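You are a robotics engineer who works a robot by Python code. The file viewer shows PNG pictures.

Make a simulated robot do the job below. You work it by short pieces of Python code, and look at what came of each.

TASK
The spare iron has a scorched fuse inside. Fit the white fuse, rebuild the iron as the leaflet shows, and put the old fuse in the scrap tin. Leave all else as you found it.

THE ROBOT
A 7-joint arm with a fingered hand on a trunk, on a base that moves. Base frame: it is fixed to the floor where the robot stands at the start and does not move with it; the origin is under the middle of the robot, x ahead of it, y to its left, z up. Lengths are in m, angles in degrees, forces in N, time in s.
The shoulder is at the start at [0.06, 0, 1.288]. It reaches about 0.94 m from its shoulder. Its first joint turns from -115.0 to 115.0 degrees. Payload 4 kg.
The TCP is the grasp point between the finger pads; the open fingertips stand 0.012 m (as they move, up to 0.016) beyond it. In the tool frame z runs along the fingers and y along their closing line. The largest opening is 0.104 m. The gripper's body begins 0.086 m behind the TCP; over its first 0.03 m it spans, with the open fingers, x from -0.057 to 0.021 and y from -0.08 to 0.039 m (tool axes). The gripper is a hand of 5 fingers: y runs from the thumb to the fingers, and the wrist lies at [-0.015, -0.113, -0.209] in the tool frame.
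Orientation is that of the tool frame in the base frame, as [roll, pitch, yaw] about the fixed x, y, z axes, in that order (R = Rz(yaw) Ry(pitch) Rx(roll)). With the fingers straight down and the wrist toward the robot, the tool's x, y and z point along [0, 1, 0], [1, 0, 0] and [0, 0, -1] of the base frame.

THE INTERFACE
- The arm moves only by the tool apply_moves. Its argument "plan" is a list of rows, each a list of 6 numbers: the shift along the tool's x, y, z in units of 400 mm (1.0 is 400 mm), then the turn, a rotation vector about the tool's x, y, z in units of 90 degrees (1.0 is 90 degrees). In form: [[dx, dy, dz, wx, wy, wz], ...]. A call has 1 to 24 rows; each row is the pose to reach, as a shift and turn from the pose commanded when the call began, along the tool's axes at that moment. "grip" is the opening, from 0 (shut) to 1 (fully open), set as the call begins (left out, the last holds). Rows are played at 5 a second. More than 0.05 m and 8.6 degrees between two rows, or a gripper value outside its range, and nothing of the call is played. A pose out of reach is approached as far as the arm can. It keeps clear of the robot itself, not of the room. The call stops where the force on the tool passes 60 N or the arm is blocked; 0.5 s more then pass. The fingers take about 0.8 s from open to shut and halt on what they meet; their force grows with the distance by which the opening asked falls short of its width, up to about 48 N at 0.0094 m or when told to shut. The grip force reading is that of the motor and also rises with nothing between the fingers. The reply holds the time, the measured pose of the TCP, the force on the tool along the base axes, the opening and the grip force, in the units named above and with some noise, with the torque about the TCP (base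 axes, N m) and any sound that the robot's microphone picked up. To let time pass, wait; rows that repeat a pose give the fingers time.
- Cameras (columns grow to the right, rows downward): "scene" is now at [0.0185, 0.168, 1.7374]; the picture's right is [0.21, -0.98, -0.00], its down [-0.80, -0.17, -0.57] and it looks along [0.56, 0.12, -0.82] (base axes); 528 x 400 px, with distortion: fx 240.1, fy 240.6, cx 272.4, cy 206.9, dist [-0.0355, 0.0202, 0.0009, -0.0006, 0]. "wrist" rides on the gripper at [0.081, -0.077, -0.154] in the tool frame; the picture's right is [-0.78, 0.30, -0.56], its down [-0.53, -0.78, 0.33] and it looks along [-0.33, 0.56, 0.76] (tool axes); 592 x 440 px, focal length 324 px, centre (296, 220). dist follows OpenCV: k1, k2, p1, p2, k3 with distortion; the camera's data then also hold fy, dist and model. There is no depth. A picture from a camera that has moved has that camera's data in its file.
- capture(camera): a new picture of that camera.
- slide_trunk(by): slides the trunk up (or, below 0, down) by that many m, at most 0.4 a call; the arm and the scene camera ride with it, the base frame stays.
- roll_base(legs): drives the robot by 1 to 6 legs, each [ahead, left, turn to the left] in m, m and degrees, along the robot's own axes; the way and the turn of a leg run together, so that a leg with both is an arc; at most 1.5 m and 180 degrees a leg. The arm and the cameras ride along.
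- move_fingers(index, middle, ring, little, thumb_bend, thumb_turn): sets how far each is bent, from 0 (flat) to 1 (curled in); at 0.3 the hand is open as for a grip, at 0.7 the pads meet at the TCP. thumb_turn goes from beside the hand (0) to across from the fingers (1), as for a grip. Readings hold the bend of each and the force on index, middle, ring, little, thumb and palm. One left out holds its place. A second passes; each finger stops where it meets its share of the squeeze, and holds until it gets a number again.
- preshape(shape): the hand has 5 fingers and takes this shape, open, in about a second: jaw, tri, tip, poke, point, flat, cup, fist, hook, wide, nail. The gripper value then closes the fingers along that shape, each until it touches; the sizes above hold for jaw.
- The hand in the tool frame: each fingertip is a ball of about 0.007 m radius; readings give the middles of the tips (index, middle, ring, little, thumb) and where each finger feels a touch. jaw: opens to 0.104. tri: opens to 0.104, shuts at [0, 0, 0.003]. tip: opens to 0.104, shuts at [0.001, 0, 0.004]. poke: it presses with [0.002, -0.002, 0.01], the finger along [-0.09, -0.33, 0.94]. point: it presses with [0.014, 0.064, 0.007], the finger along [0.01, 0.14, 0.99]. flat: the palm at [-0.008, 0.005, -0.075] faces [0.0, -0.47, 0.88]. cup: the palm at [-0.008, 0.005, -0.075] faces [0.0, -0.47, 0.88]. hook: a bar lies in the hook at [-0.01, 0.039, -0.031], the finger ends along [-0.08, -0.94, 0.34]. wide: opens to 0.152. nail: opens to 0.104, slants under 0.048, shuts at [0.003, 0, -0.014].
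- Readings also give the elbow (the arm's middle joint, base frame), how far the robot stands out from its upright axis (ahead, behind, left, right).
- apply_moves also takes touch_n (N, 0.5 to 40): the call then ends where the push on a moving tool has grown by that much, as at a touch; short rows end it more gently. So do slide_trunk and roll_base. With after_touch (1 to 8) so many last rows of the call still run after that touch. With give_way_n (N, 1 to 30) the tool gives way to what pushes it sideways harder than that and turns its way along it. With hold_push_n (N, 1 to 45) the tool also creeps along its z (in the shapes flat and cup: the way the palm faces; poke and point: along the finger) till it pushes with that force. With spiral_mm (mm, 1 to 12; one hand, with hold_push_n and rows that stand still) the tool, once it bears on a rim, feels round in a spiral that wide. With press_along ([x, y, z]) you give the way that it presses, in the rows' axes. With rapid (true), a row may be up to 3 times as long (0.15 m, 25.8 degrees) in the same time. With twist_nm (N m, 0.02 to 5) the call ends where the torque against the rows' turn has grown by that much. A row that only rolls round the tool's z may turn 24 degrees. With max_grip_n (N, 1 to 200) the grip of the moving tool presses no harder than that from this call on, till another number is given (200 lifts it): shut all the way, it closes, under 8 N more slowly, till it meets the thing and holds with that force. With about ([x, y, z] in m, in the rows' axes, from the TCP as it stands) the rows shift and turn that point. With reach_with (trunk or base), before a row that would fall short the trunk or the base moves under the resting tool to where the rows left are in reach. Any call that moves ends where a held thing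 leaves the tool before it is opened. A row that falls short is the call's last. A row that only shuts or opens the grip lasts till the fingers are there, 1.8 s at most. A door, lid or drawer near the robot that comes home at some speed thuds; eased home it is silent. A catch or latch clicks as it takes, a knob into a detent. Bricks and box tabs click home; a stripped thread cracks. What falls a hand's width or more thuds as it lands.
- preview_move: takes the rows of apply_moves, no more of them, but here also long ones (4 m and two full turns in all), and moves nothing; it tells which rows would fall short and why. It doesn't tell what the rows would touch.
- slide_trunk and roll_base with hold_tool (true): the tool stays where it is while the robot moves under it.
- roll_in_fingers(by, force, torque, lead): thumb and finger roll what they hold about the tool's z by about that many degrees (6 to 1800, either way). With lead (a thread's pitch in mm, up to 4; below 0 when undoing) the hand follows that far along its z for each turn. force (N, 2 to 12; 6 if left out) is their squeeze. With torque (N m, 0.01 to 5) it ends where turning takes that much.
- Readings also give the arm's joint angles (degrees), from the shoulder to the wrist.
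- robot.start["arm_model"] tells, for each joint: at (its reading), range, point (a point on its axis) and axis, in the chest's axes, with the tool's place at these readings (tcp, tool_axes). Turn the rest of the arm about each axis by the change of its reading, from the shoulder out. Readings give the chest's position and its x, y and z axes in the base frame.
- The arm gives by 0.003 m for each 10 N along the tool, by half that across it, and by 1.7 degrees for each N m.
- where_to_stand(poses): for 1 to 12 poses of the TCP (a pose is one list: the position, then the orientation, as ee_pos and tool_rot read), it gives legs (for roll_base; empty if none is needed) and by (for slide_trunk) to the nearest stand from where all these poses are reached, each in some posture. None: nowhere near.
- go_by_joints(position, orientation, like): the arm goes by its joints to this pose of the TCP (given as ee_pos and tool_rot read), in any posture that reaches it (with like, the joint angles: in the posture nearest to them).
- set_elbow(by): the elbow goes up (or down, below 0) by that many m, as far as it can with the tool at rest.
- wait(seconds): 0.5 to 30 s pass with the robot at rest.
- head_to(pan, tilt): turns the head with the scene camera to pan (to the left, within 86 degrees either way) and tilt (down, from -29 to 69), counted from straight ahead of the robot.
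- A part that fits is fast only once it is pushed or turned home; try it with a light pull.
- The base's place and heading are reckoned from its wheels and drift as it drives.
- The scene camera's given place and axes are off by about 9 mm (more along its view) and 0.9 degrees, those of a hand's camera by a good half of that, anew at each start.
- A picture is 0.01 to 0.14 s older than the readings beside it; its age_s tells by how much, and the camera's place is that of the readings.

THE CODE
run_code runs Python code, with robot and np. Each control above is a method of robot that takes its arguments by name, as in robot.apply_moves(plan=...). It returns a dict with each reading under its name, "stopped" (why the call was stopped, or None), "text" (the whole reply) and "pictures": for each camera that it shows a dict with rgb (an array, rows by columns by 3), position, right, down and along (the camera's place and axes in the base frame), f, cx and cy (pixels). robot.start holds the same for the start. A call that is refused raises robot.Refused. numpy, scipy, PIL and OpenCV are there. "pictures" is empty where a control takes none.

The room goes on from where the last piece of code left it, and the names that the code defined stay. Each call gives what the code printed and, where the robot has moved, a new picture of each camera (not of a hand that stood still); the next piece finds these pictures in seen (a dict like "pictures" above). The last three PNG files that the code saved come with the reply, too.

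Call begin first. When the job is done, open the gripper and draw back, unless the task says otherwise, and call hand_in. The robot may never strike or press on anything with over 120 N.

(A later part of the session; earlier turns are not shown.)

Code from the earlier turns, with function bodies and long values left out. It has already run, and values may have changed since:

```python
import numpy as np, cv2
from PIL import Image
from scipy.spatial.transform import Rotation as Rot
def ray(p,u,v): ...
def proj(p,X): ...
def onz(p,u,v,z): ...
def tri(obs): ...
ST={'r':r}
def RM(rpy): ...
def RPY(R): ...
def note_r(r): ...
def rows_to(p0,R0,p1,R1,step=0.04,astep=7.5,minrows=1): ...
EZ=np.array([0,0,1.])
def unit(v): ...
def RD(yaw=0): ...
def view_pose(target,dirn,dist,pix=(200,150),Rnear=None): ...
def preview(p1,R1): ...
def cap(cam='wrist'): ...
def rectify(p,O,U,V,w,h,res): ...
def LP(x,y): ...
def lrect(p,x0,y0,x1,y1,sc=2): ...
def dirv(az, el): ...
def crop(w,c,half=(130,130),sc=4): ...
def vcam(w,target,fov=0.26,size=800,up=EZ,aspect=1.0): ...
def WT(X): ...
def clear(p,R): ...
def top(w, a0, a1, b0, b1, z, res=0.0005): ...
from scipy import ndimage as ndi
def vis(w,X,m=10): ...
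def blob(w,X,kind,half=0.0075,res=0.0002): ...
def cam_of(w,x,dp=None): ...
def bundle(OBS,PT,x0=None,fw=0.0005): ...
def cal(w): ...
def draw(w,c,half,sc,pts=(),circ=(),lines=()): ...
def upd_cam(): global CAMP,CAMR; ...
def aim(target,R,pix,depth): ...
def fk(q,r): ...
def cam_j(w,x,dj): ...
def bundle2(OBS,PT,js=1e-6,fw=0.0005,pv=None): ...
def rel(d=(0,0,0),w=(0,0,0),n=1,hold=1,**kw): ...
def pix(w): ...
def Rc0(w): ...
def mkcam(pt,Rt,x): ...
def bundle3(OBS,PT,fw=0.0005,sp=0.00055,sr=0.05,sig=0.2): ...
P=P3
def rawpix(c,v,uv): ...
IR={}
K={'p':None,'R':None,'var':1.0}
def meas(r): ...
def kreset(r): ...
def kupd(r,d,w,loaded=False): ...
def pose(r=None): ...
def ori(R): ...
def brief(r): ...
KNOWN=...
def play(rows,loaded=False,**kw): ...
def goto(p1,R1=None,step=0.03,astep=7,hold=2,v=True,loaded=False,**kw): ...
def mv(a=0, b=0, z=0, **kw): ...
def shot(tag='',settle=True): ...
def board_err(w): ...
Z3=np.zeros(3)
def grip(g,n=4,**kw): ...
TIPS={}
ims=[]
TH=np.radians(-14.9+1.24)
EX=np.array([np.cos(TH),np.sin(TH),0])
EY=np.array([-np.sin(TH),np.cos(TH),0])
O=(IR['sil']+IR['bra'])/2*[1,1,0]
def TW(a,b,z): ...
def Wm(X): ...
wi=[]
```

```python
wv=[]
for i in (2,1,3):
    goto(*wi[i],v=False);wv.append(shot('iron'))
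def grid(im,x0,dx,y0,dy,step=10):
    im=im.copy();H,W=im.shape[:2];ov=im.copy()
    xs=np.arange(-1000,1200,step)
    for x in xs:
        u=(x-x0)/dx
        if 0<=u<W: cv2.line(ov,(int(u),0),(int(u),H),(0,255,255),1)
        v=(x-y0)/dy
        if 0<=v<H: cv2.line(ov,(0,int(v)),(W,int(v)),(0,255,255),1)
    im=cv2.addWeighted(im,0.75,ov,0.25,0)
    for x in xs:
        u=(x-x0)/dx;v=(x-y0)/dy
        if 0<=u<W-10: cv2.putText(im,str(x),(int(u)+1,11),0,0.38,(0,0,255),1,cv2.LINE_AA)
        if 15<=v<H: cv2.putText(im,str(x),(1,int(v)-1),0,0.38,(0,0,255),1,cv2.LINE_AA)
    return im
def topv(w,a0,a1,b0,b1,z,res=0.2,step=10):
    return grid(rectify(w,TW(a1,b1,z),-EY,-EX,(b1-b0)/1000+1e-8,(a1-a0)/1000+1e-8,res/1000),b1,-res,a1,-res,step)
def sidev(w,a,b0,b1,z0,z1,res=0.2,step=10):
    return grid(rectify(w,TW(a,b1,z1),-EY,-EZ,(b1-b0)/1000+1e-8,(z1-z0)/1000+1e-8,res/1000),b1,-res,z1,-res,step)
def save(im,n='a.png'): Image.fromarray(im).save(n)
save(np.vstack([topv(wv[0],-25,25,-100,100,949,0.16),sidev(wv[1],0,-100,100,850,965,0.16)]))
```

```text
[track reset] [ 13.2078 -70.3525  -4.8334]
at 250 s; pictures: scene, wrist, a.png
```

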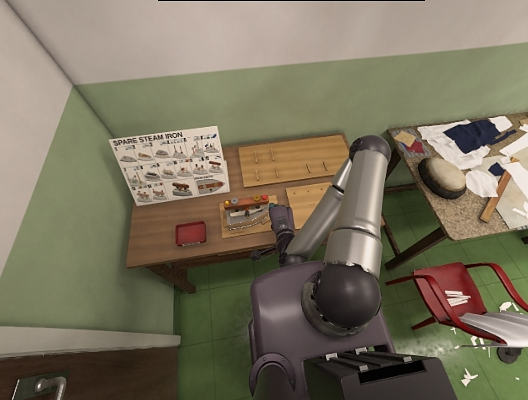

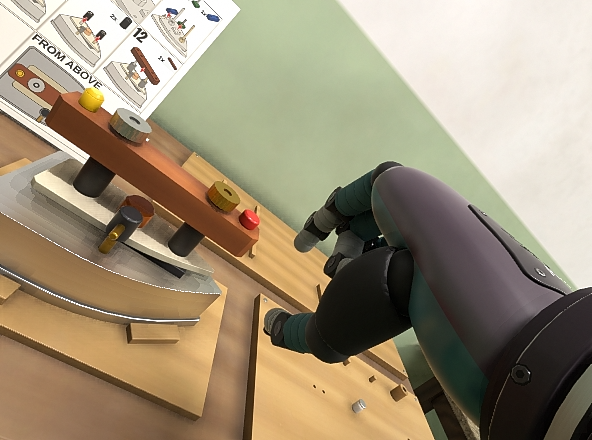

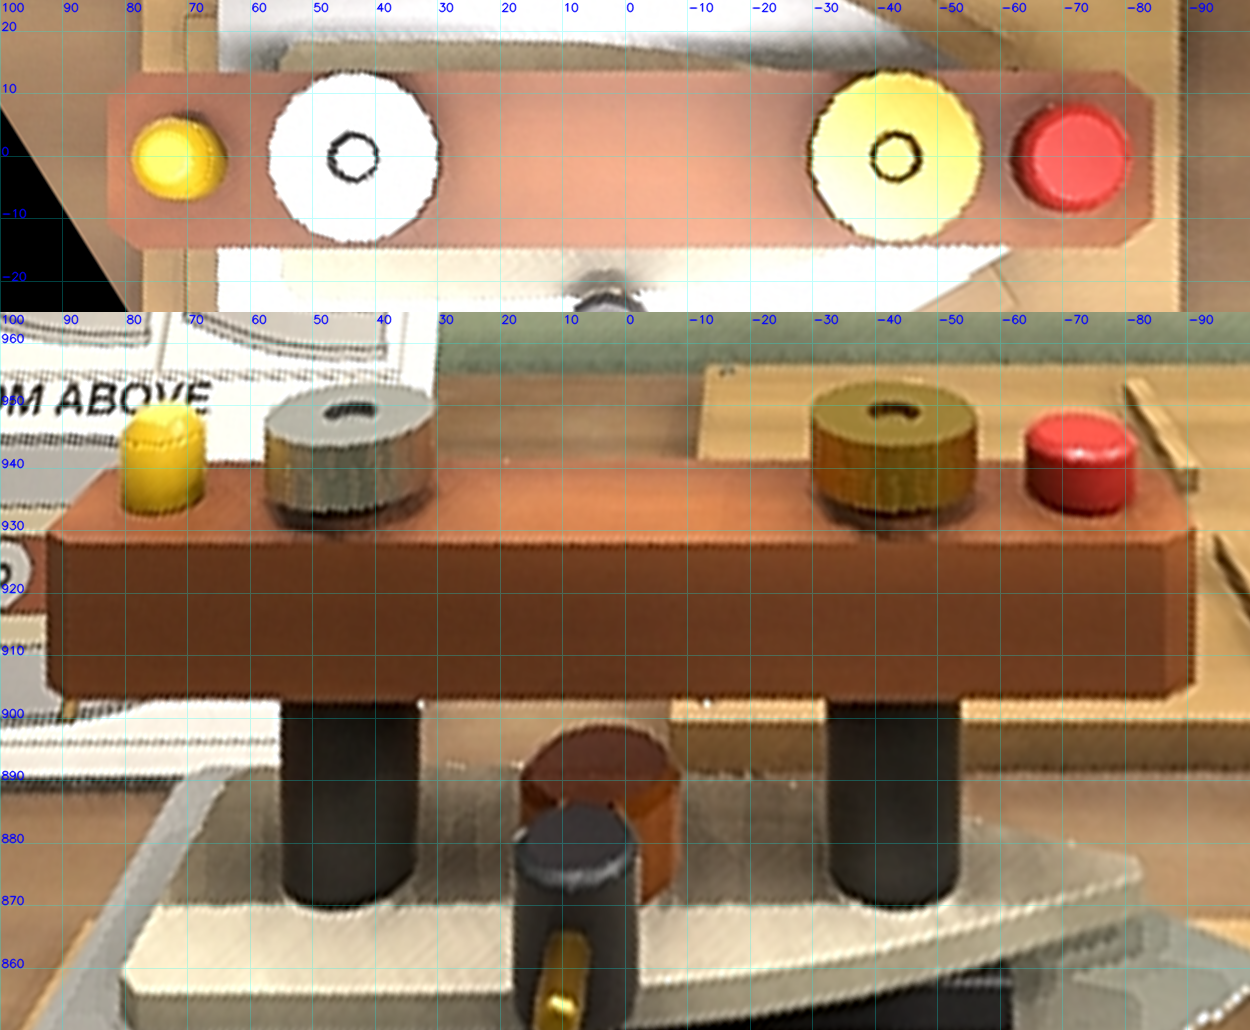

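```python
_goto=goto
def goto(p1,R1=None,check=True,**kw):
    p0,R0=pose()
    if check and (np.linalg.norm(np.array(p1)-p0)>0.03 or (R1 is not None and Rot.from_matrix(R1@R0.T).magnitude()>0.1)):
        pv=preview(p1,R0 if R1 is None else R1)
        if not pv.startswith('every'): raise RuntimeError(pv[:300])
    return _goto(p1,R1,**kw)
def G(mm): return float(np.clip(mm/104,0,1))
def Fm(t=1.5):
    r=robot.wait(seconds=t);ST['r']=r;return (np.array(r['mean force'])@np.array([EX,EY,EZ]).T).round(2)
def circle(c,r,n=40):
    t=np.linspace(0,2*np.pi,n);return np.array(c)+(np.outer(np.cos(t),EX)+np.outer(np.sin(t),EY))*r/1000
def tipsW(r=None):
    r=r or ST['r'];return np.array(r['fingertips'])@K['Ra'].T+K['p']
def look(cyls=(),half=(70,60),sc=5,ctr=None,w=None,extra=()):
    """cyls: (a,b,z,r) circles in mm, drawn on the wrist picture"""
    w=w or shot('look')
    c=proj(w,w['tp']+w['tR']@[0,0,0.012]) if ctr is None else proj(w,ctr)
    lines=[(proj(w,circle(TW(a,b,z),r)),(0,255,0)) for a,b,z,r in cyls]+[(proj(w,Q),(0,255,255)) for Q in extra]
    return draw(w,c,half,sc,lines=lines)
mv(z=70,v=False)
goto(TW(-20,-90,1020),RD(0),v=False)
ST['r']=robot.preshape(shape='tri');grip(G(28))
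goto(TW(-1.4,-73,985),RD(0),v=False)
goto(TW(-1.4,-73,965),RD(0))
print(Fm(),Fm(),Fm(3))
save(look([(0,-73,945,7.5),(0,-73,935,8.75),(0,-43.4,949,13.5),(0,-43.4,949,4)],half=(90,70)))
```

```text
Traceback (most recent call last):
  File "code28", line 22, in <module>
    mv(z=70,v=False)
    ~~^^^^^^^^^^^^^^
  File "code23", line 64, in mv
    return goto(K['p']+(a*EX+b*EY+z*EZ)/1000,None,**kw)
  File "code28", line 7, in goto
    if not pv.startswith('every'): raise RuntimeError(pv[:300])
                                   ^^^^^^^^^^^^^^^^^^^^^^^^^^^^
RuntimeError: would fall short: row 1, 2 (row 1: the arm would meet the robot's body; short by 0.035 m and 0.0 degrees; the last pose is in reach with the trunk moved by 0.1 m; with reach_with the robot looks for a place from which the rows are in reach)
fingertips at the last pose, as now bent (base frame): [[0.
at 250 s; pictures: scene, wrist
```

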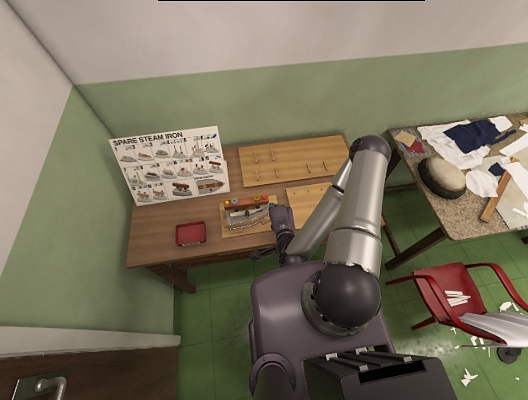

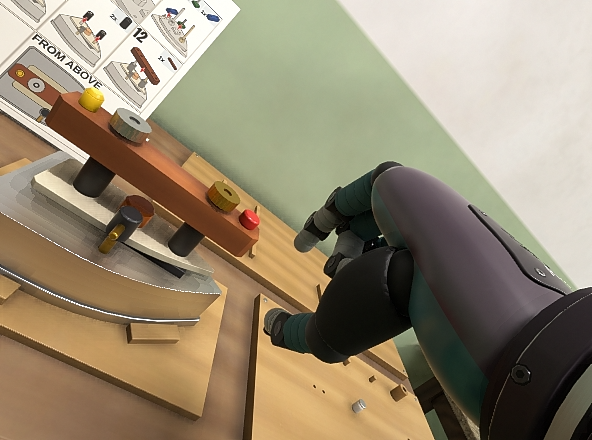

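```python
print(Wm(K['p']),ori(K['R']))
print(preview(TW(-50,-140,1020),RD(0)))
goto(TW(-50,-140,1020),RD(0))
ST['r']=robot.preshape(shape='tri');grip(G(28))
goto(TW(-1.4,-73,1000),RD(0),v=False)
goto(TW(-1.4,-73,980),RD(0),v=False)
goto(TW(-1.4,-73,965),RD(0))
print(Fm(),Fm(),Fm(3),ST['r']['joint angles'])
save(look([(0,-73,945,7.5),(0,-73,935,8.75),(0,-43.4,949,13.5),(0,-43.4,949,4)],half=(90,70)))
```

```text
[-94.8 -94.1 970.8] [ 3.65 32.26 -2.93]
every row is in reach
fingertips at the last pose, as now bent (base frame): [[0.671, 0.134, 1.016], [0.638, 0.133, 1.067], [0.631, 0.118, 1.075], [0.628, 0.108, 1.082], [0.617, 0.147, 1.017]]
  [track reset] [-32.8016  55.4762 -49.033 ]
stop None | cmd [-95.  -93.8 971. ] meas [-95.  -93.8 971. ] [ 3.56 32.27 -2.89] | F [-0.2 -0.3 -0.3] T [-0.02, 0.0, 0.02] | w 0.0399 g 0.1 [0.0, 0.0, 0.0, 0.0, 0.0, 0.0] ["out of reach, approached as far as the arm can: row 1 (row 1: the arm would meet the robot's body; short by 0.016 m and 7.0 degrees)"]
stop None | cmd [ -1.4 -73.3 965.1] meas [ -1.5 -74.1 965.3] [ 0.17  0.13 -0.01] | F [ 0.6  0.3 -0.4] T [0.01, -0.05, -0.01] | w 0.0307 g 0.0 [0.0, 0.0, 0.0, 0.1, 0.0, 0.0] 
[-0.13 -0.04 -0.13] [-0.15 -0.12  0.  ] [-0.03  0.05 -0.19] [30.7, 69.0, 48.8, 119.7, 39.6, -49.9, -64.7]
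at 263 s; pictures: scene, wrist, a.png
```

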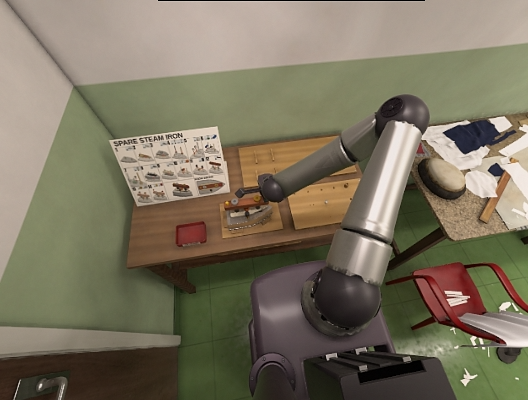

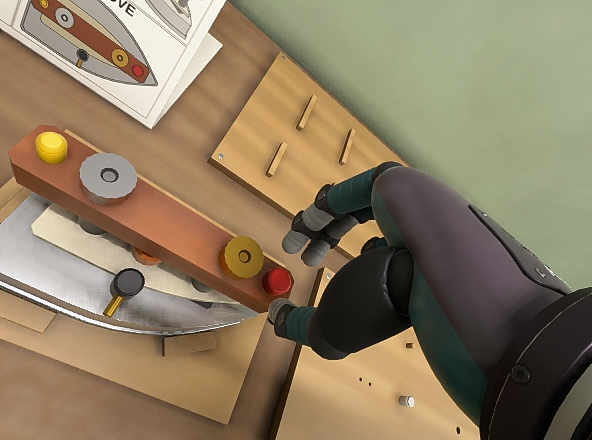

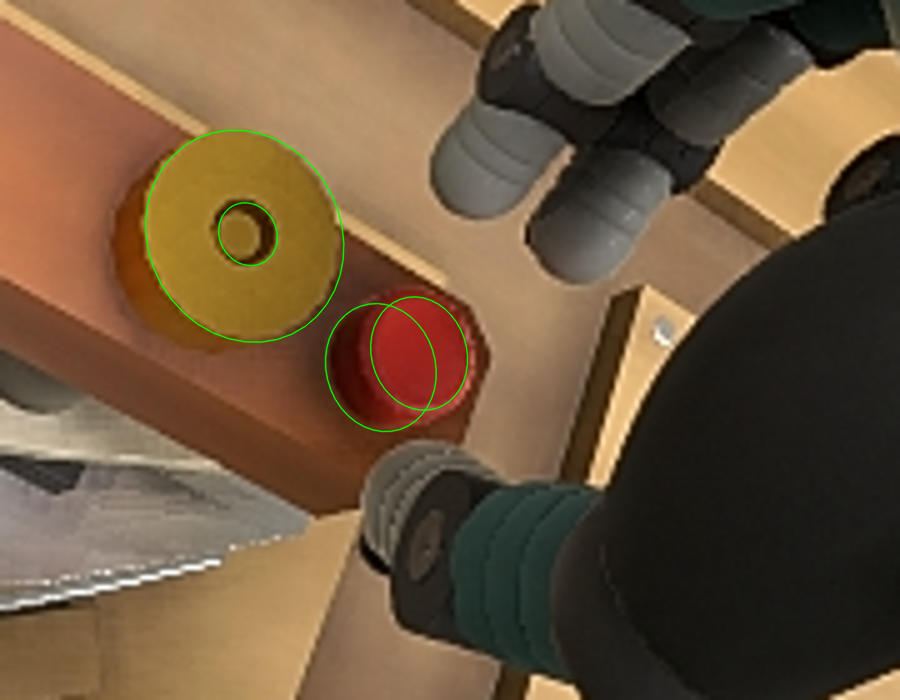

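```python
_play=play
def play(rows,loaded=False,**kw):
    r=_play(rows,loaded,**kw)
    if 'out of reach' in r['text']:
        brief(r);raise RuntimeError('out of reach')
    if r['stopped'] and not any(k in kw for k in('touch_n','twist_nm','hold_push_n')):
        brief(r);raise RuntimeError('stopped')
    return r
def fingers(r=None):
    r=r or ST['r'];print('  tips',(np.array(r['fingertips'])[[0,1,4]]*1000).round(1).tolist(),'w',r['grip_width'],'g',r['grasp_force'],r['finger forces'],[l for l in r['text'].split('\n') if l.split(':')[0] not in KNOWN])
goto(TW(-1.4,-73,947),RD(0),step=0.004,touch_n=3)
print(Fm())
r=grip(0,n=8,max_grip_n=8);fingers();print(Fm());fingers()
save(look([(0,-73,945,7.5),(0,-73,935,8.75)],half=(70,60),sc=5))
```

```text
stop None | cmd [ -1.2 -73.1 947.2] meas [ -0.8 -73.4 947.9] [ 0.03  0.14 -0.13] | F [ 0.2 -0.2  0.2] T [0.02, 0.0, -0.02] | w 0.0307 g 0.0 [0.0, 0.0, 0.0, 0.1, 0.1, 0.0] 
[ 0.04 -0.08  0.2 ]
  tips [[9.0, 5.1, 3.7], [-8.7, 9.4, 3.8], [0.6, -10.0, 1.8]] w 0.006 g 5.7 [3.1, 2.5, 0.0, 0.0, 2.1, 0.1] ['touch: [[0.0067, 0.0045, 0.0037], [-0.0069, 0.0088, 0.0052], -, -, [-0.0001, -0.0058, 0.0018]]']
[-0.74  3.2   1.4 ]
  tips [[7.2, 2.9, 3.5], [-7.7, 9.3, 3.9], [2.1, -9.3, 1.5]] w 0.0045 g 8.2 [5.0, 6.3, 0.1, 0.0, 4.8, 0.0] ['touch: [[0.0071, 0.0027, 0.0038], [-0.0067, 0.0084, 0.0028], -, -, [0.0004, -0.0059, 0.0015]]']
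at 271 s; pictures: scene, wrist, a.png
```

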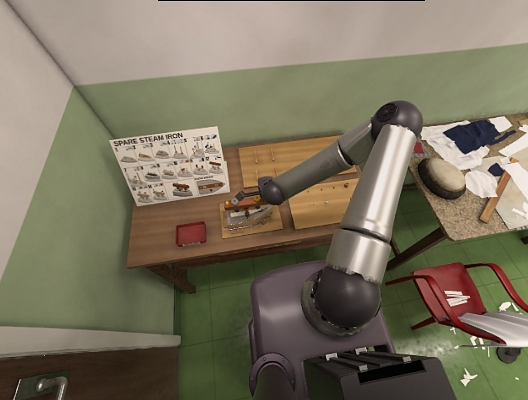

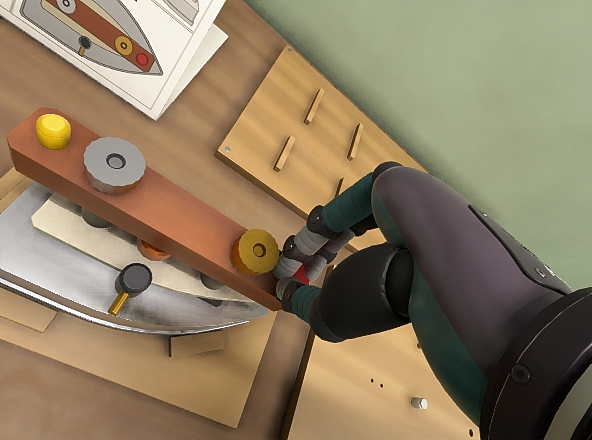

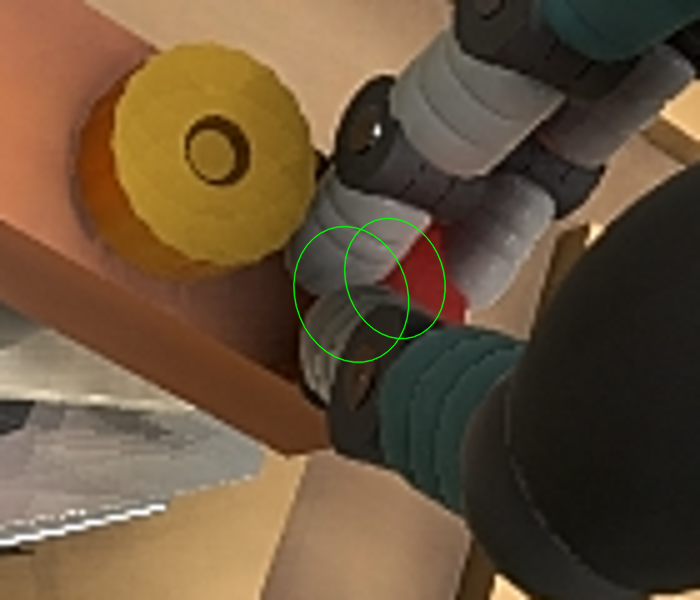

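```python
r=grip(G(28),n=6);fingers();print(Fm())
a=look([(0,-73,945,7.5),(0,-73,935,8.75)],half=(50,50),sc=5)
for wd in (20,16,12,9):
    r=grip(G(wd),n=6);print(wd,Fm());fingers()
b=look([(0,-73,945,7.5),(0,-73,935,8.75)],half=(50,50),sc=5)
save(np.hstack([a,b]))
```

```text
tips [[8.4, 20.8, 3.7], [-9.3, 20.9, 4.2], [-0.5, -22.5, 3.2]] w 0.0272 g 0.0 [0.1, 0.1, 0.1, 0.0, 0.1, 0.1] []
[ 0.09 -0.02  0.  ]
20 [0.85 0.07 0.29]
  tips [[9.1, 16.5, 4.5], [-8.6, 18.0, 3.8], [0.4, -18.1, 3.0]] w 0.0216 g 0.1 [0.1, 0.0, 0.1, 0.0, 0.0, 0.1] []
16 [-0.25 -0.14  1.07]
  tips [[8.3, 13.8, 3.1], [-9.0, 14.5, 3.4], [-0.4, -14.4, 2.5]] w 0.0156 g 1.3 [0.1, 0.0, 0.1, 0.1, 0.1, 0.1] []
12 [-0.22 -0.59  2.5 ]
  tips [[9.1, 13.2, 4.2], [-8.5, 12.1, 3.3], [0.6, -13.1, 2.4]] w 0.012 g 1.2 [0.1, 0.3, 0.1, 0.1, 0.1, 0.0] []
9 [ 0.03 -0.84  3.48]
  tips [[8.7, 10.9, 4.3], [-9.2, 11.0, 4.4], [-0.2, -11.7, 3.0]] w 0.007 g 1.0 [0.1, 0.0, 0.1, 0.0, 0.0, 0.0] []
at 290 s; pictures: scene, wrist, a.png
```

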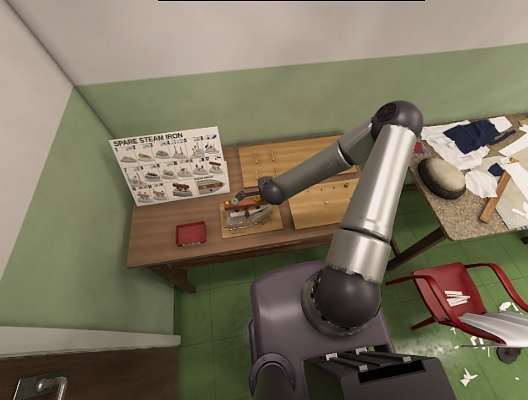

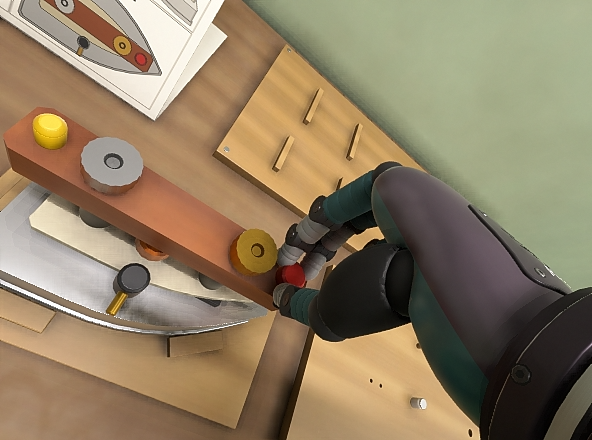

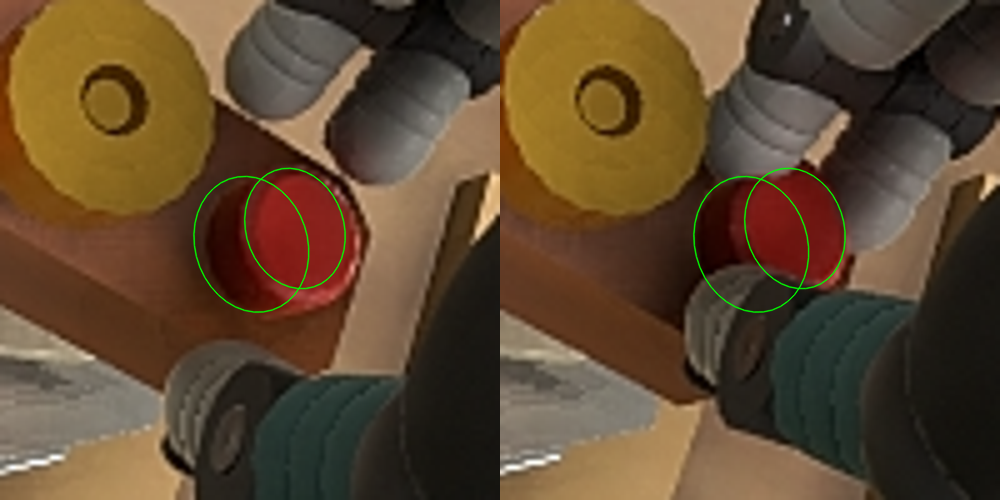

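```python
r=grip(G(30),n=6)
goto(TW(-1.4,-73,965),RD(0),step=0.006)
CY=[(0,-73,945,7.5),(0,-73,935,8.75),(0,-43.4,949,13.5),(0,-43.4,949,4),(0,43.4,949,13.5),(0,73,935,6.7),(-32.8,3.5,900.6,7.5)]
a=look(CY,half=(160,110),sc=3,ctr=TW(0,0,930))
goto(TW(-40,-110,1000),RD(0),v=False)
goto(*wi[1],v=False);w=shot('iron')
b=sidev(w,0,-100,100,900,965,0.2085)
print(a.shape,b.shape)
save(np.vstack([a[:,:b.shape[1]],b]))
```

```text
stop None | cmd [ -1.2 -72.8 964.8] meas [ -0.8 -72.5 964.5] [ 0.2   0.09 -0.14] | F [-0.3 -0.2  0.3] T [0.01, 0.02, 0.01] | w 0.0279 g 0.0 [0.1, 0.0, 0.0, 0.0, 0.1, 0.1] 
(660, 960, 3) (311, 959, 3)
at 297 s; pictures: scene, wrist, a.png
```

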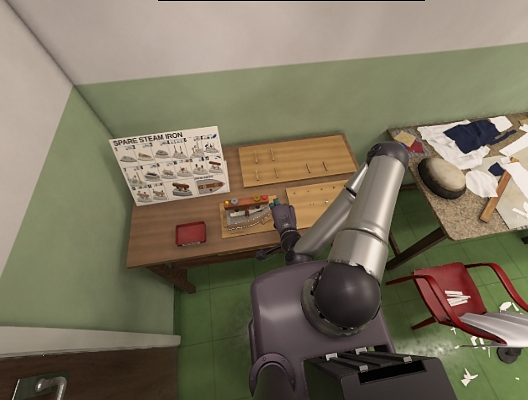

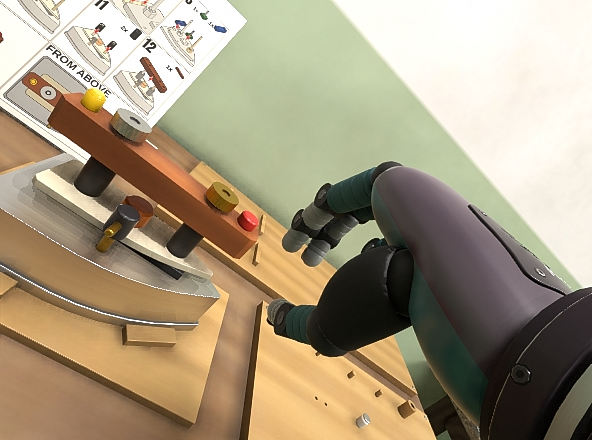

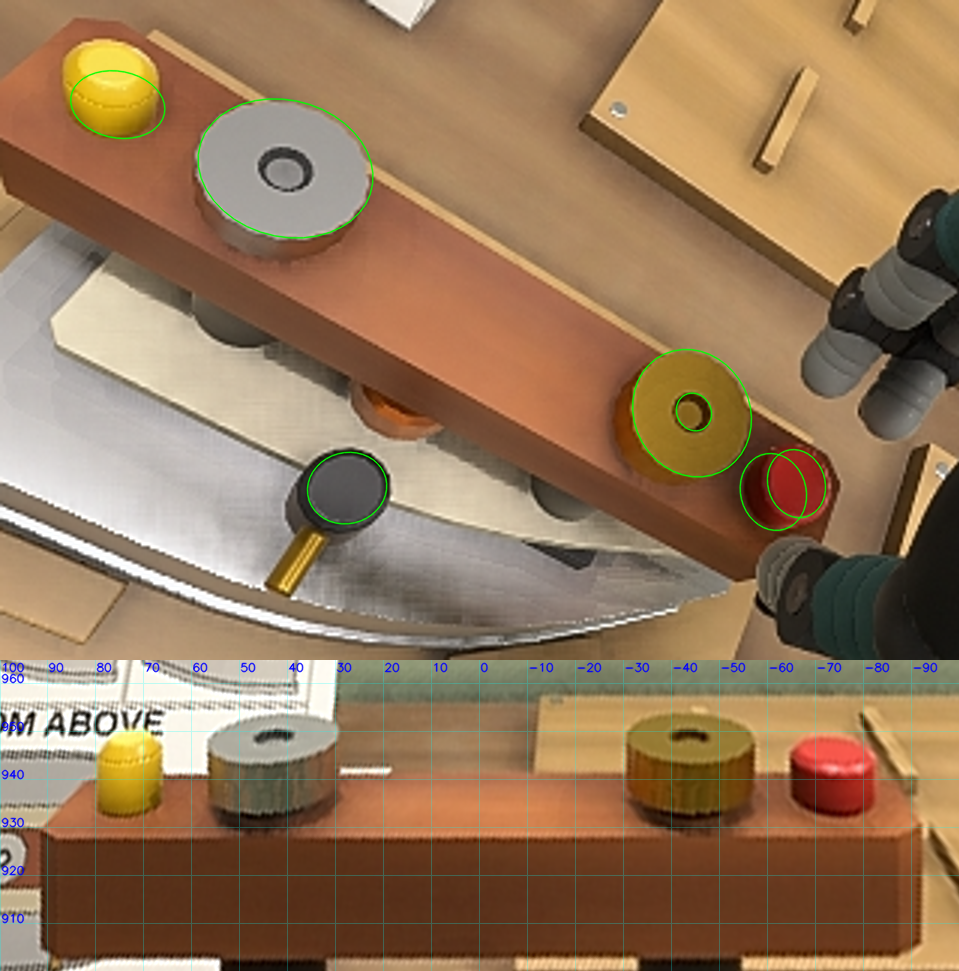

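```python
goto(TW(-40,-110,1000),RD(0),v=False)
ST['r']=robot.preshape(shape='tip');grip(G(28),n=5)
goto(TW(0.3,-73.8,970),RD(0),v=False)
goto(TW(0.3,-73.8,948),RD(0),step=0.004,touch_n=3)
ims=[]
for wd in (21,17.5,14,10.5):
    r=grip(G(wd),n=6);print(wd,Fm());fingers()
    if wd<18:
        w=shot('x',False);circ=[(proj(w,t),0.0073*323.5/((t-w['position'])@w['along']),(0,255,255)) for t in tipsW()[[0,4]]]
        ims.append(draw(w,proj(w,TW(0,-73,945)),(36,45),6,circ=circ,lines=[(proj(w,circle(TW(0,-73.5,945),7.5)),(0,255,0))]))
    if max(ST['r']['finger forces'])>4: break
save(np.hstack(ims))
```

```text
stop None | cmd [  0.3 -73.7 948. ] meas [  0.3 -73.5 947.9] [-0.08 -0.13 -0.21] | F [ 0.5  0.3 -0. ] T [-0.02, -0.02, 0.03] | w 0.028 g 0.1 [0.1, 0.1, 0.0, 0.0, 0.1, 0.0] 
stop stopped in row 6: the held thing left the tool; the commanded pose is now the measured one | cmd [  0.  -73.4 947.9] meas [  0.  -73.4 947.9] [-0.08 -0.16 -0.18] | F [ 1.  -0.2  0.3] T [0.05, 0.01, 0.02] | w 0.0213 g 0.0 [0.0, 0.1, 0.0, 0.1, 0.0, 0.0] ['stopped in row 6: the held thing left the tool; the commanded pose is now the measured one']
Traceback (most recent call last):
  File "code33", line 8, in <module>
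    r=grip(G(wd),n=6);print(wd,Fm());fingers()
  File "code24", line 6, in grip
    r=play([(Z3,Z3)]*n,loaded=True,grip=float(g),**kw);return r
  File "code30", line 8, in play
    brief(r);raise RuntimeError('stopped')
             ^^^^^^^^^^^^^^^^^^^^^^^^^^^^^
RuntimeError: stopped
at 307 s; pictures: scene, wrist
```

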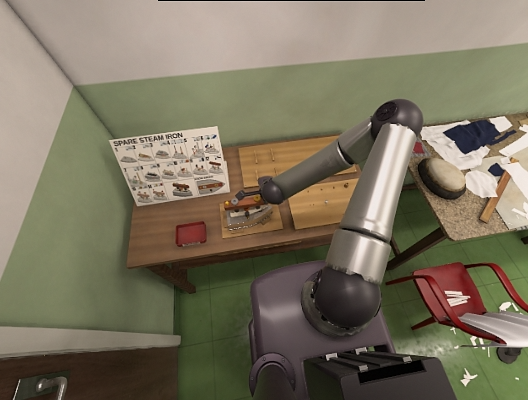

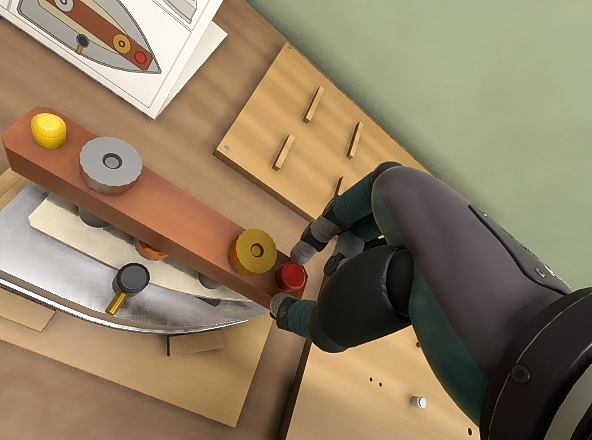

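```python
def grip(g,n=4,**kw):
    p,R,v=K['p'].copy(),K['R'].copy(),K['var']
    r=_play([(Z3,Z3)]*n,True,grip=float(g),**kw)
    if r['stopped']: print('  grip stop:',r['stopped'])
    return r
goto(TW(0.3,-73.8,949),RD(0))
ims=[]
for wd in (17.5,14,10.5):
    r=grip(G(wd),n=6);print(wd,Fm());fingers()
    w=shot('x',False);circ=[(proj(w,t),0.0073*323.5/((t-w['position'])@w['along']),(0,255,255)) for t in tipsW()[[0,4]]]
    ims.append(draw(w,proj(w,TW(0,-73,945)),(36,45),6,circ=circ,lines=[(proj(w,circle(TW(0,-73.5,945),7.5)),(0,255,0))]))
    if max(ST['r']['finger forces'])>4: break
save(np.hstack(ims))
```

```text
stop None | cmd [  0.1 -74.1 949.1] meas [ -0.2 -74.3 949.2] [-0.09 -0.16 -0.19] | F [0.  0.1 0.1] T [0.0, 0.03, 0.02] | w 0.0212 g 0.1 [0.0, 0.1, 0.0, 0.1, 0.0, 0.0] 
17.5 [ 0.15 -0.12  0.1 ]
  tips [[0.1, 15.3, 4.0], [-9.2, -3.7, -47.3], [-0.1, -16.5, 3.0]] w 0.019 g 0.0 [0.1, 0.0, 0.1, 0.1, 0.1, 0.0] []
14 [ 0.32 -0.29 -0.05]
  tips [[0.8, 14.6, 4.7], [-9.7, -1.9, -58.8], [0.0, -13.6, 1.1]] w 0.016 g 8.0 [6.5, 0.0, 0.1, 0.0, 6.3, 0.0] ['touch: [[0.0015, 0.009, 0.0039], -, -, -, [0.0, -0.0081, 0.0024]]']
at 314 s; pictures: scene, wrist, a.png
```

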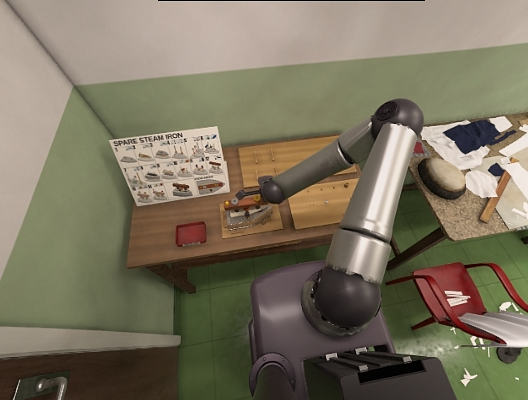

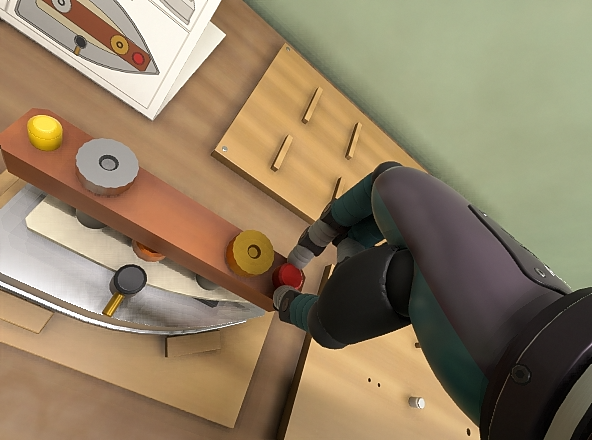

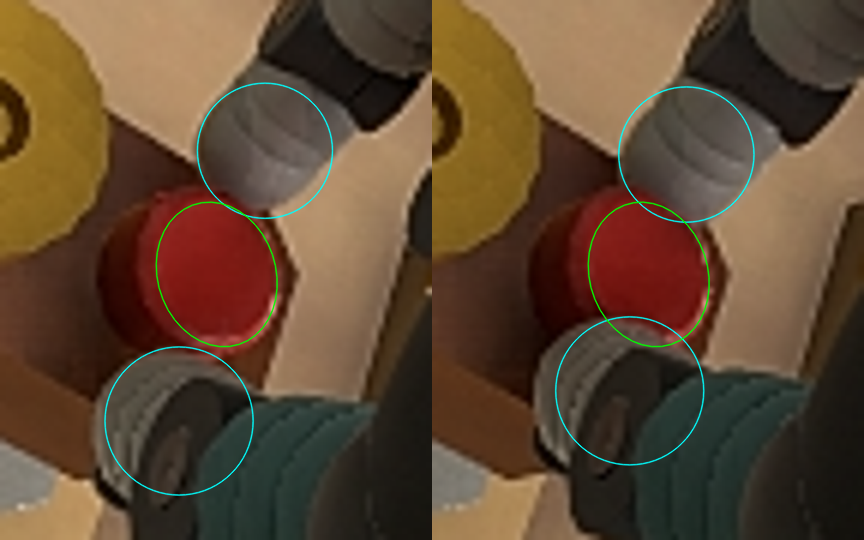

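```python
GRAB={'red':pose()}
for i in range(3):
    r=mv(z=1.2,step=0.0006,touch_n=6,loaded=True);print(Fm(1));fingers()
    if r['stopped']:break
save(look([(0,-73,935,8.75)],half=(50,50),sc=5))
```

```text
stop None | cmd [  0.1 -74.1 950.3] meas [ -0.1 -74.4 949.6] [-0.12 -0.17 -0.21] | F [ 0.5 -0.8 -1.8] T [0.0, 0.03, -0.04] | w 0.0159 g 8.8 [6.1, 0.1, 0.0, 0.1, 5.8, 0.0] ['touch: [[0.0015, 0.0086, 0.0045], -, -, -, [0.0007, -0.0074, 0.0035]]']
[-0.03 -0.85 -2.38]
  tips [[0.8, 14.6, 4.7], [-9.7, -1.9, -58.8], [0.0, -13.6, 1.1]] w 0.0154 g 8.0 [6.0, 0.0, 0.0, 0.0, 5.8, 0.0] ['touch: [[0.0008, 0.0086, 0.0041], -, -, -, [0.0001, -0.0074, 0.003]]']
stop None | cmd [  0.1 -74.1 951.5] meas [  1.  -73.7 950. ] [-0.03 -0.15 -0.18] | F [-0.1 -1.1 -3.2] T [-0.02, 0.01, 0.02] | w 0.0153 g 8.0 [5.9, 0.1, 0.1, 0.1, 5.5, 0.1] ['touch: [[0.0013, 0.0085, 0.0041], -, -, -, [0.0003, -0.0085, 0.0032]]']
[-0.22 -1.51 -3.36]
  tips [[0.8, 14.6, 4.7], [-9.7, -1.9, -58.8], [0.0, -13.6, 1.1]] w 0.0153 g 7.7 [5.9, 0.0, 0.1, 0.1, 5.6, 0.0] ['touch: [[0.0003, 0.0097, 0.0045], -, -, -, [0.0002, -0.0081, 0.0033]]']
stop None | cmd [  0.1 -74.1 952.7] meas [  0.  -73.1 953.2] [-0.   -0.15 -0.14] | F [ 0.2  0.1 -0.2] T [-0.01, 0.0, -0.02] | w 0.0153 g 7.4 [6.4, 0.1, 0.1, 0.1, 6.2, 0.0] ['touch: [[0.0009, 0.0093, 0.0039], -, -, -, [-0.0004, -0.0082, 0.0028]]', 'heard: pop']
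[-0.05 -0.15 -0.07]
  tips [[0.8, 14.6, 4.7], [-9.7, -1.9, -58.8], [0.0, -13.6, 1.1]] w 0.0162 g 8.0 [7.4, 0.1, 0.0, 0.0, 7.1, 0.0] ['touch: [[0.0021, 0.0098, 0.0035], -, -, -, [0.0001, -0.0087, 0.0022]]']
at 321 s; pictures: scene, wrist, a.png
```

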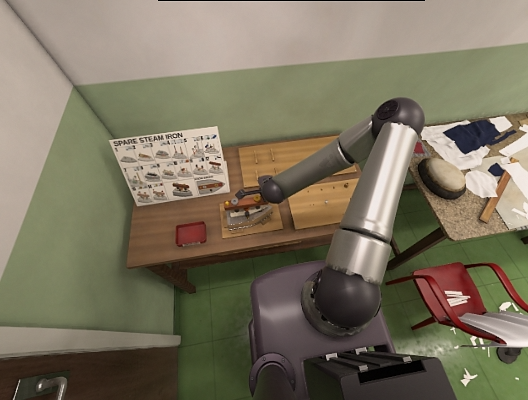

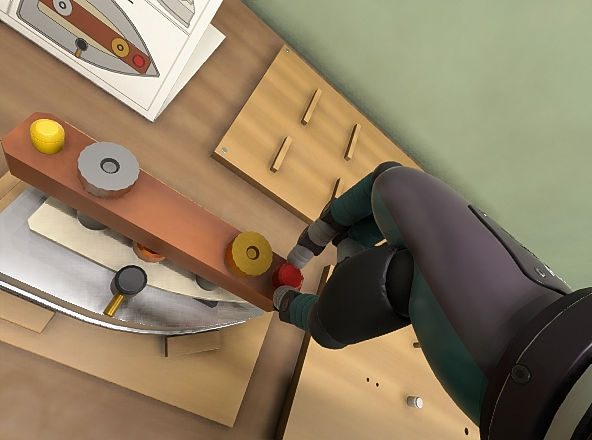

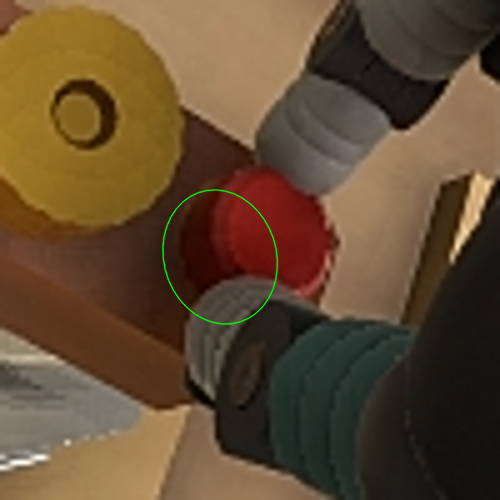

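```python
r=mv(z=18,step=0.003,touch_n=4);fingers()
a=look([(0,-73,935,4)],half=(50,50),sc=6)
r=mv(z=25,step=0.01);fingers()
r=mv(b=-50,step=0.02)
w=shot('red');INH={'red':w}
def toolcyl(w,c,r,n=30):
    t=np.linspace(0,2*np.pi,n);Q=np.array(c)+np.stack([np.cos(t),np.sin(t),0*t],1)*r
    return (Q/1000)@w['tR'].T+w['tp']
b=look(w=w,half=(50,50),sc=6,extra=[toolcyl(w,(0.7,0,4),8.75),toolcyl(w,(0.7,0,14),8.75),toolcyl(w,(0.7,0,22),3.5)])
save(np.hstack([a,b]))
```

```text
stop None | cmd [  0.  -74.3 970.9] meas [  0.  -74.7 971.1] [-0.05 -0.14 -0.12] | F [ 0.1 -0.2 -0.1] T [-0.03, -0.03, 0.05] | w 0.017 g 7.9 [7.3, 0.0, 0.0, 0.0, 7.3, 0.1] ['touch: [[0.0024, 0.0089, 0.0031], -, -, -, [0.0004, -0.009, 0.0026]]']
  tips [[0.8, 13.7, 3.8], [-9.7, -1.9, -58.8], [0.0, -13.6, 1.1]] w 0.017 g 7.9 [7.3, 0.0, 0.0, 0.0, 7.3, 0.1] ['touch: [[0.0024, 0.0089, 0.0031], -, -, -, [0.0004, -0.009, 0.0026]]']
stop None | cmd [ -0.2 -74.1 995.6] meas [ -0.8 -73.6 995. ] [-0.11 -0.23 -0.13] | F [-0.3  0.1  0.3] T [-0.02, 0.0, 0.03] | w 0.017 g 7.8 [7.3, 0.0, 0.1, 0.0, 7.4, 0.1] ['touch: [[0.0021, 0.0096, 0.0025], -, -, -, [-0.001, -0.009, 0.0021]]']
  tips [[0.8, 13.7, 3.8], [-9.7, -1.9, -58.8], [0.0, -13.6, 1.1]] w 0.017 g 7.8 [7.3, 0.0, 0.1, 0.0, 7.4, 0.1] ['touch: [[0.0021, 0.0096, 0.0025], -, -, -, [-0.001, -0.009, 0.0021]]']
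stop None | cmd [  -0.2 -124.   995.3] meas [  -0.2 -123.8  994.5] [ 0.03 -0.17 -0.09] | F [ 0.  -0.1 -0.3] T [-0.02, 0.01, 0.0] | w 0.0166 g 7.8 [6.4, 0.1, 0.1, 0.1, 6.6, 0.0] ['touch: [[0.001, 0.0093, 0.0041], -, -, -, [0.001, -0.0091, 0.0018]]']
at 326 s; pictures: scene, wrist, a.png
```

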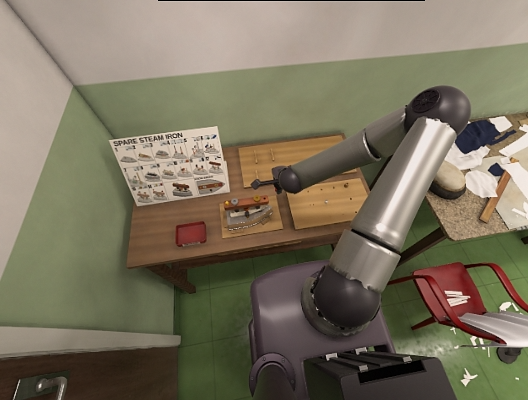

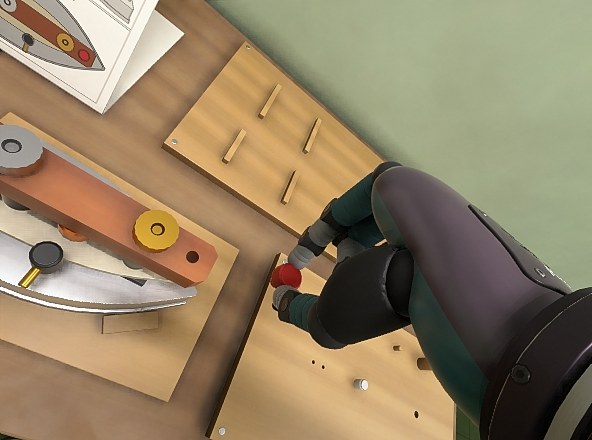

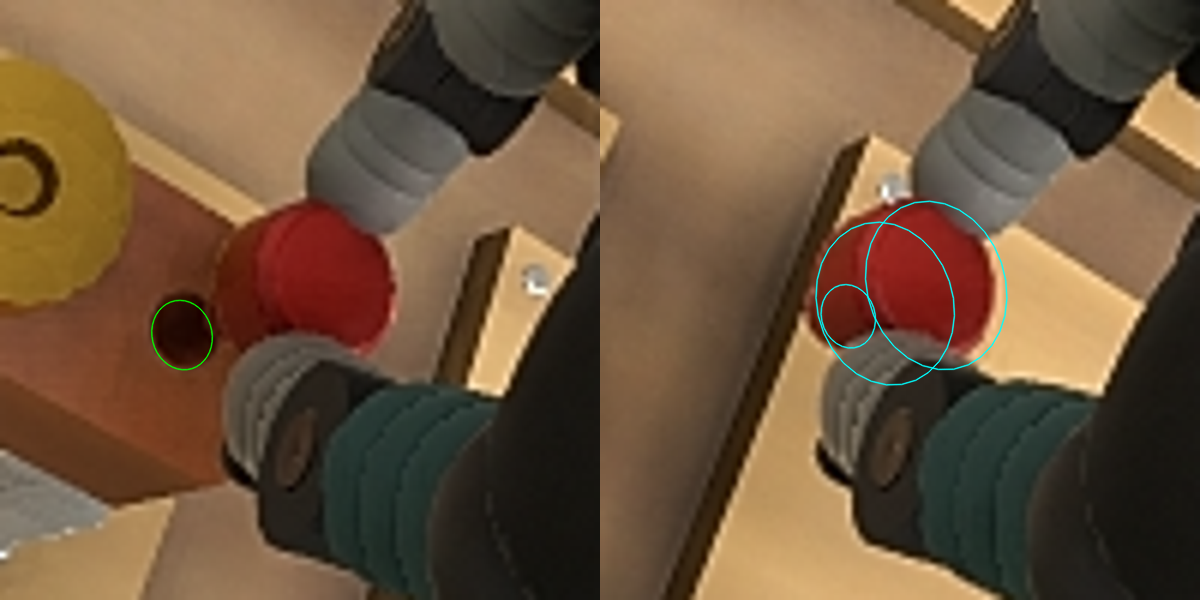

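```python
from scipy.optimize import minimize
def samp(img,Q):
    return np.stack([ndi.map_coordinates(img[...,k],[Q[:,1]-.5,Q[:,0]-.5],order=1,mode='nearest') for k in range(3)],1)
def contours(w,C,A,prof,n=48):
    """C: point on the axis (base), A: unit axis pointing up; prof: list of (r_mm,h_mm,kind) kind: 'full','front'; ('side',r,h0,h1)"""
    e1=np.array(w['position'])-C;e1=unit(e1-A*(e1@A));e2=np.cross(A,e1);out=[]
    for q in prof:
        if q[0]=='side':
            _,r,h0,h1=q;m=max(3,int(abs(h1-h0)/1.2))
            for sg in(1,-1): out.append(C+np.outer(np.linspace(h0,h1,m),A)/1000+sg*e2*r/1000+e1*r*r/1e6/0.12)
        else:
            kind,r,h=q;m=max(12,int(r*5))
            t={'full':np.linspace(0,2*np.pi,m),'front':np.linspace(-1.5,1.5,m//2),'back':np.linspace(1.64,4.64,m//2)}[kind]
            out.append(C+A*h/1000+(np.outer(np.cos(t),e1)+np.outer(np.sin(t),e2))*r/1000)
    return out
def escore(w,curves,mask=None,dpx=0.9):
    img=w.setdefault('flt',np.sqrt(ndi.gaussian_filter(w['rgb'].astype(float),(0.5,0.5,0))+10))
    s=0
    for Q in curves:
        q=proj(w,Q);t=np.gradient(q,axis=0);t/=np.linalg.norm(t,axis=1,keepdims=True)+1e-9;nn=t[:,::-1]*[1,-1]
        g=np.linalg.norm(samp(img,q+nn*dpx)-samp(img,q-nn*dpx),axis=1)
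        g=np.sqrt(g+0.05)
        if mask is not None: g=np.where(mask(q),0.7,g)
        s+=g.sum()
    return s
def fmask(w):
    f=np.array(w['r']['fingertips'])@w['tR'].T+w['tp'];th=proj(w,f[4]);rt=0.0085*323.5/((f[4]-w['position'])@w['along'])+1
    def m(q):
        d=q-th;t=np.clip(d@unit([0.9,0.42]),0,100)
        return np.linalg.norm(d-np.outer(t,unit([0.9,0.42])),axis=1)<rt+0.12*t
    return m
def fit_hand(w,prof,x0,free=(0,1),rng=2.5,show=True,half=(36,36),sc=7):
    """x=(x,y,z mm in tool of the profile's zero, tilt about tool y deg, tilt about tool x deg)"""
    m=fmask(w)
    def cur(x):
        A=w['tR']@Rot.from_rotvec([x[4],x[3],0],degrees=True).apply([0,0,-1]);return contours(w,w['tp']+w['tR']@np.array(x[:3])/1000,A,prof)
    x=np.array(x0,float);free=list(free)
    best=max(((escore(w,cur(x+[dx,dy,0,0,0]),m),dx,dy) for dx in np.arange(-rng,rng+.1,0.5) for dy in np.arange(-rng,rng+.1,0.5)))
    x[:2]+=best[1:]
    def f(v):
        y=x.copy();y[free]=v;return -escore(w,cur(y),m)
    sc_=np.array([0.4,0.4,0.5,2,2])[free]
    o=minimize(f,x[free],method='Nelder-Mead',options=dict(initial_simplex=np.vstack([x[free],x[free]+np.diag(sc_)]),xatol=0.02,fatol=0.01));x[free]=o.x
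    c=cur(x)
    return x.round(2),draw(w,proj(w,np.vstack(c).mean(0)),half,sc,lines=[(proj(w,Q),(0,255,255)) for Q in c])
def fit_world(wl,prof,x0,free=(0,1),rng=2.0,half=(36,36),sc=7,usemask=True):
    """x=(a,b,z) mm, upright; one or more views"""
    if isinstance(wl,dict): wl=[wl]
    ms=[fmask(w) if usemask else None for w in wl]
    S=lambda x:sum(escore(w,contours(w,TW(*x),EZ,prof),m) for w,m in zip(wl,ms))
    x=np.array(x0,float);free=list(free)
    best=max(((S(x+[dx,dy,0]),dx,dy) for dx in np.arange(-rng,rng+.1,0.5) for dy in np.arange(-rng,rng+.1,0.5)));x[:2]+=best[1:]
    def f(v):
        y=x.copy();y[free]=v;return -S(y)
    o=minimize(f,x[free],method='Nelder-Mead',options=dict(initial_simplex=np.vstack([x[free],x[free]+np.eye(len(free))*0.4]),xatol=0.02,fatol=0.01));x[free]=o.x
    ims=[]
    for w in wl:
        c=contours(w,TW(*x),EZ,prof);ims.append(draw(w,proj(w,np.vstack(c).mean(0)),half,sc,lines=[(proj(w,Q),(0,255,0)) for Q in c]))
    return x.round(2),np.hstack(ims)
PR={'red':[('back',8.4,-0.6),('front',8.75,-9.7),('side',8.75,-1.5,-9.7)]}
H={n:Wm(P[n]) for n in P}
print('handle hole',fit_world(w,[('full',4.25,0)],(0,-73,935.3))[0])
goto(TW(5.6,-475,960),RD(0),v=False);goto(TW(5.6,-475.3,850),RD(0));fingers()
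w=shot();x,a=fit_hand(w,PR['red'],(1.5,0.3,4.5,0,0));print(x)
y,b=fit_world(w,[('full',4.35,0)],H['h3']);print(y,H['h3'])
save(np.hstack([a,b]))
```

```text
handle hole [  0.81 -72.52 935.3 ]
stop None | cmd [   5.9 -474.2  849.7] meas [   6.1 -473.2  849.4] [-0.01 -0.01  0.08] | F [-0.  -0.   0.1] T [-0.01, -0.02, -0.01] | w 0.0148 g 5.5 [4.6, 0.0, 0.0, 0.0, 4.7, 0.0] ['touch: [[0.0015, 0.0088, 0.0044], -, -, -, [0.0002, -0.0096, 0.0027]]']
  tips [[0.2, 13.4, 4.2], [-7.8, -3.5, -52.2], [-0.1, -15.1, 2.9]] w 0.0148 g 5.5 [4.6, 0.0, 0.0, 0.0, 4.7, 0.0] ['touch: [[0.0015, 0.0088, 0.0044], -, -, -, [0.0002, -0.0096, 0.0027]]']
[1.47 0.02 4.5  0.   0.  ]
[   6.11 -473.98  812.5 ] [   5.8 -473.6  812.5]
at 333 s; pictures: scene, wrist, a.png
```

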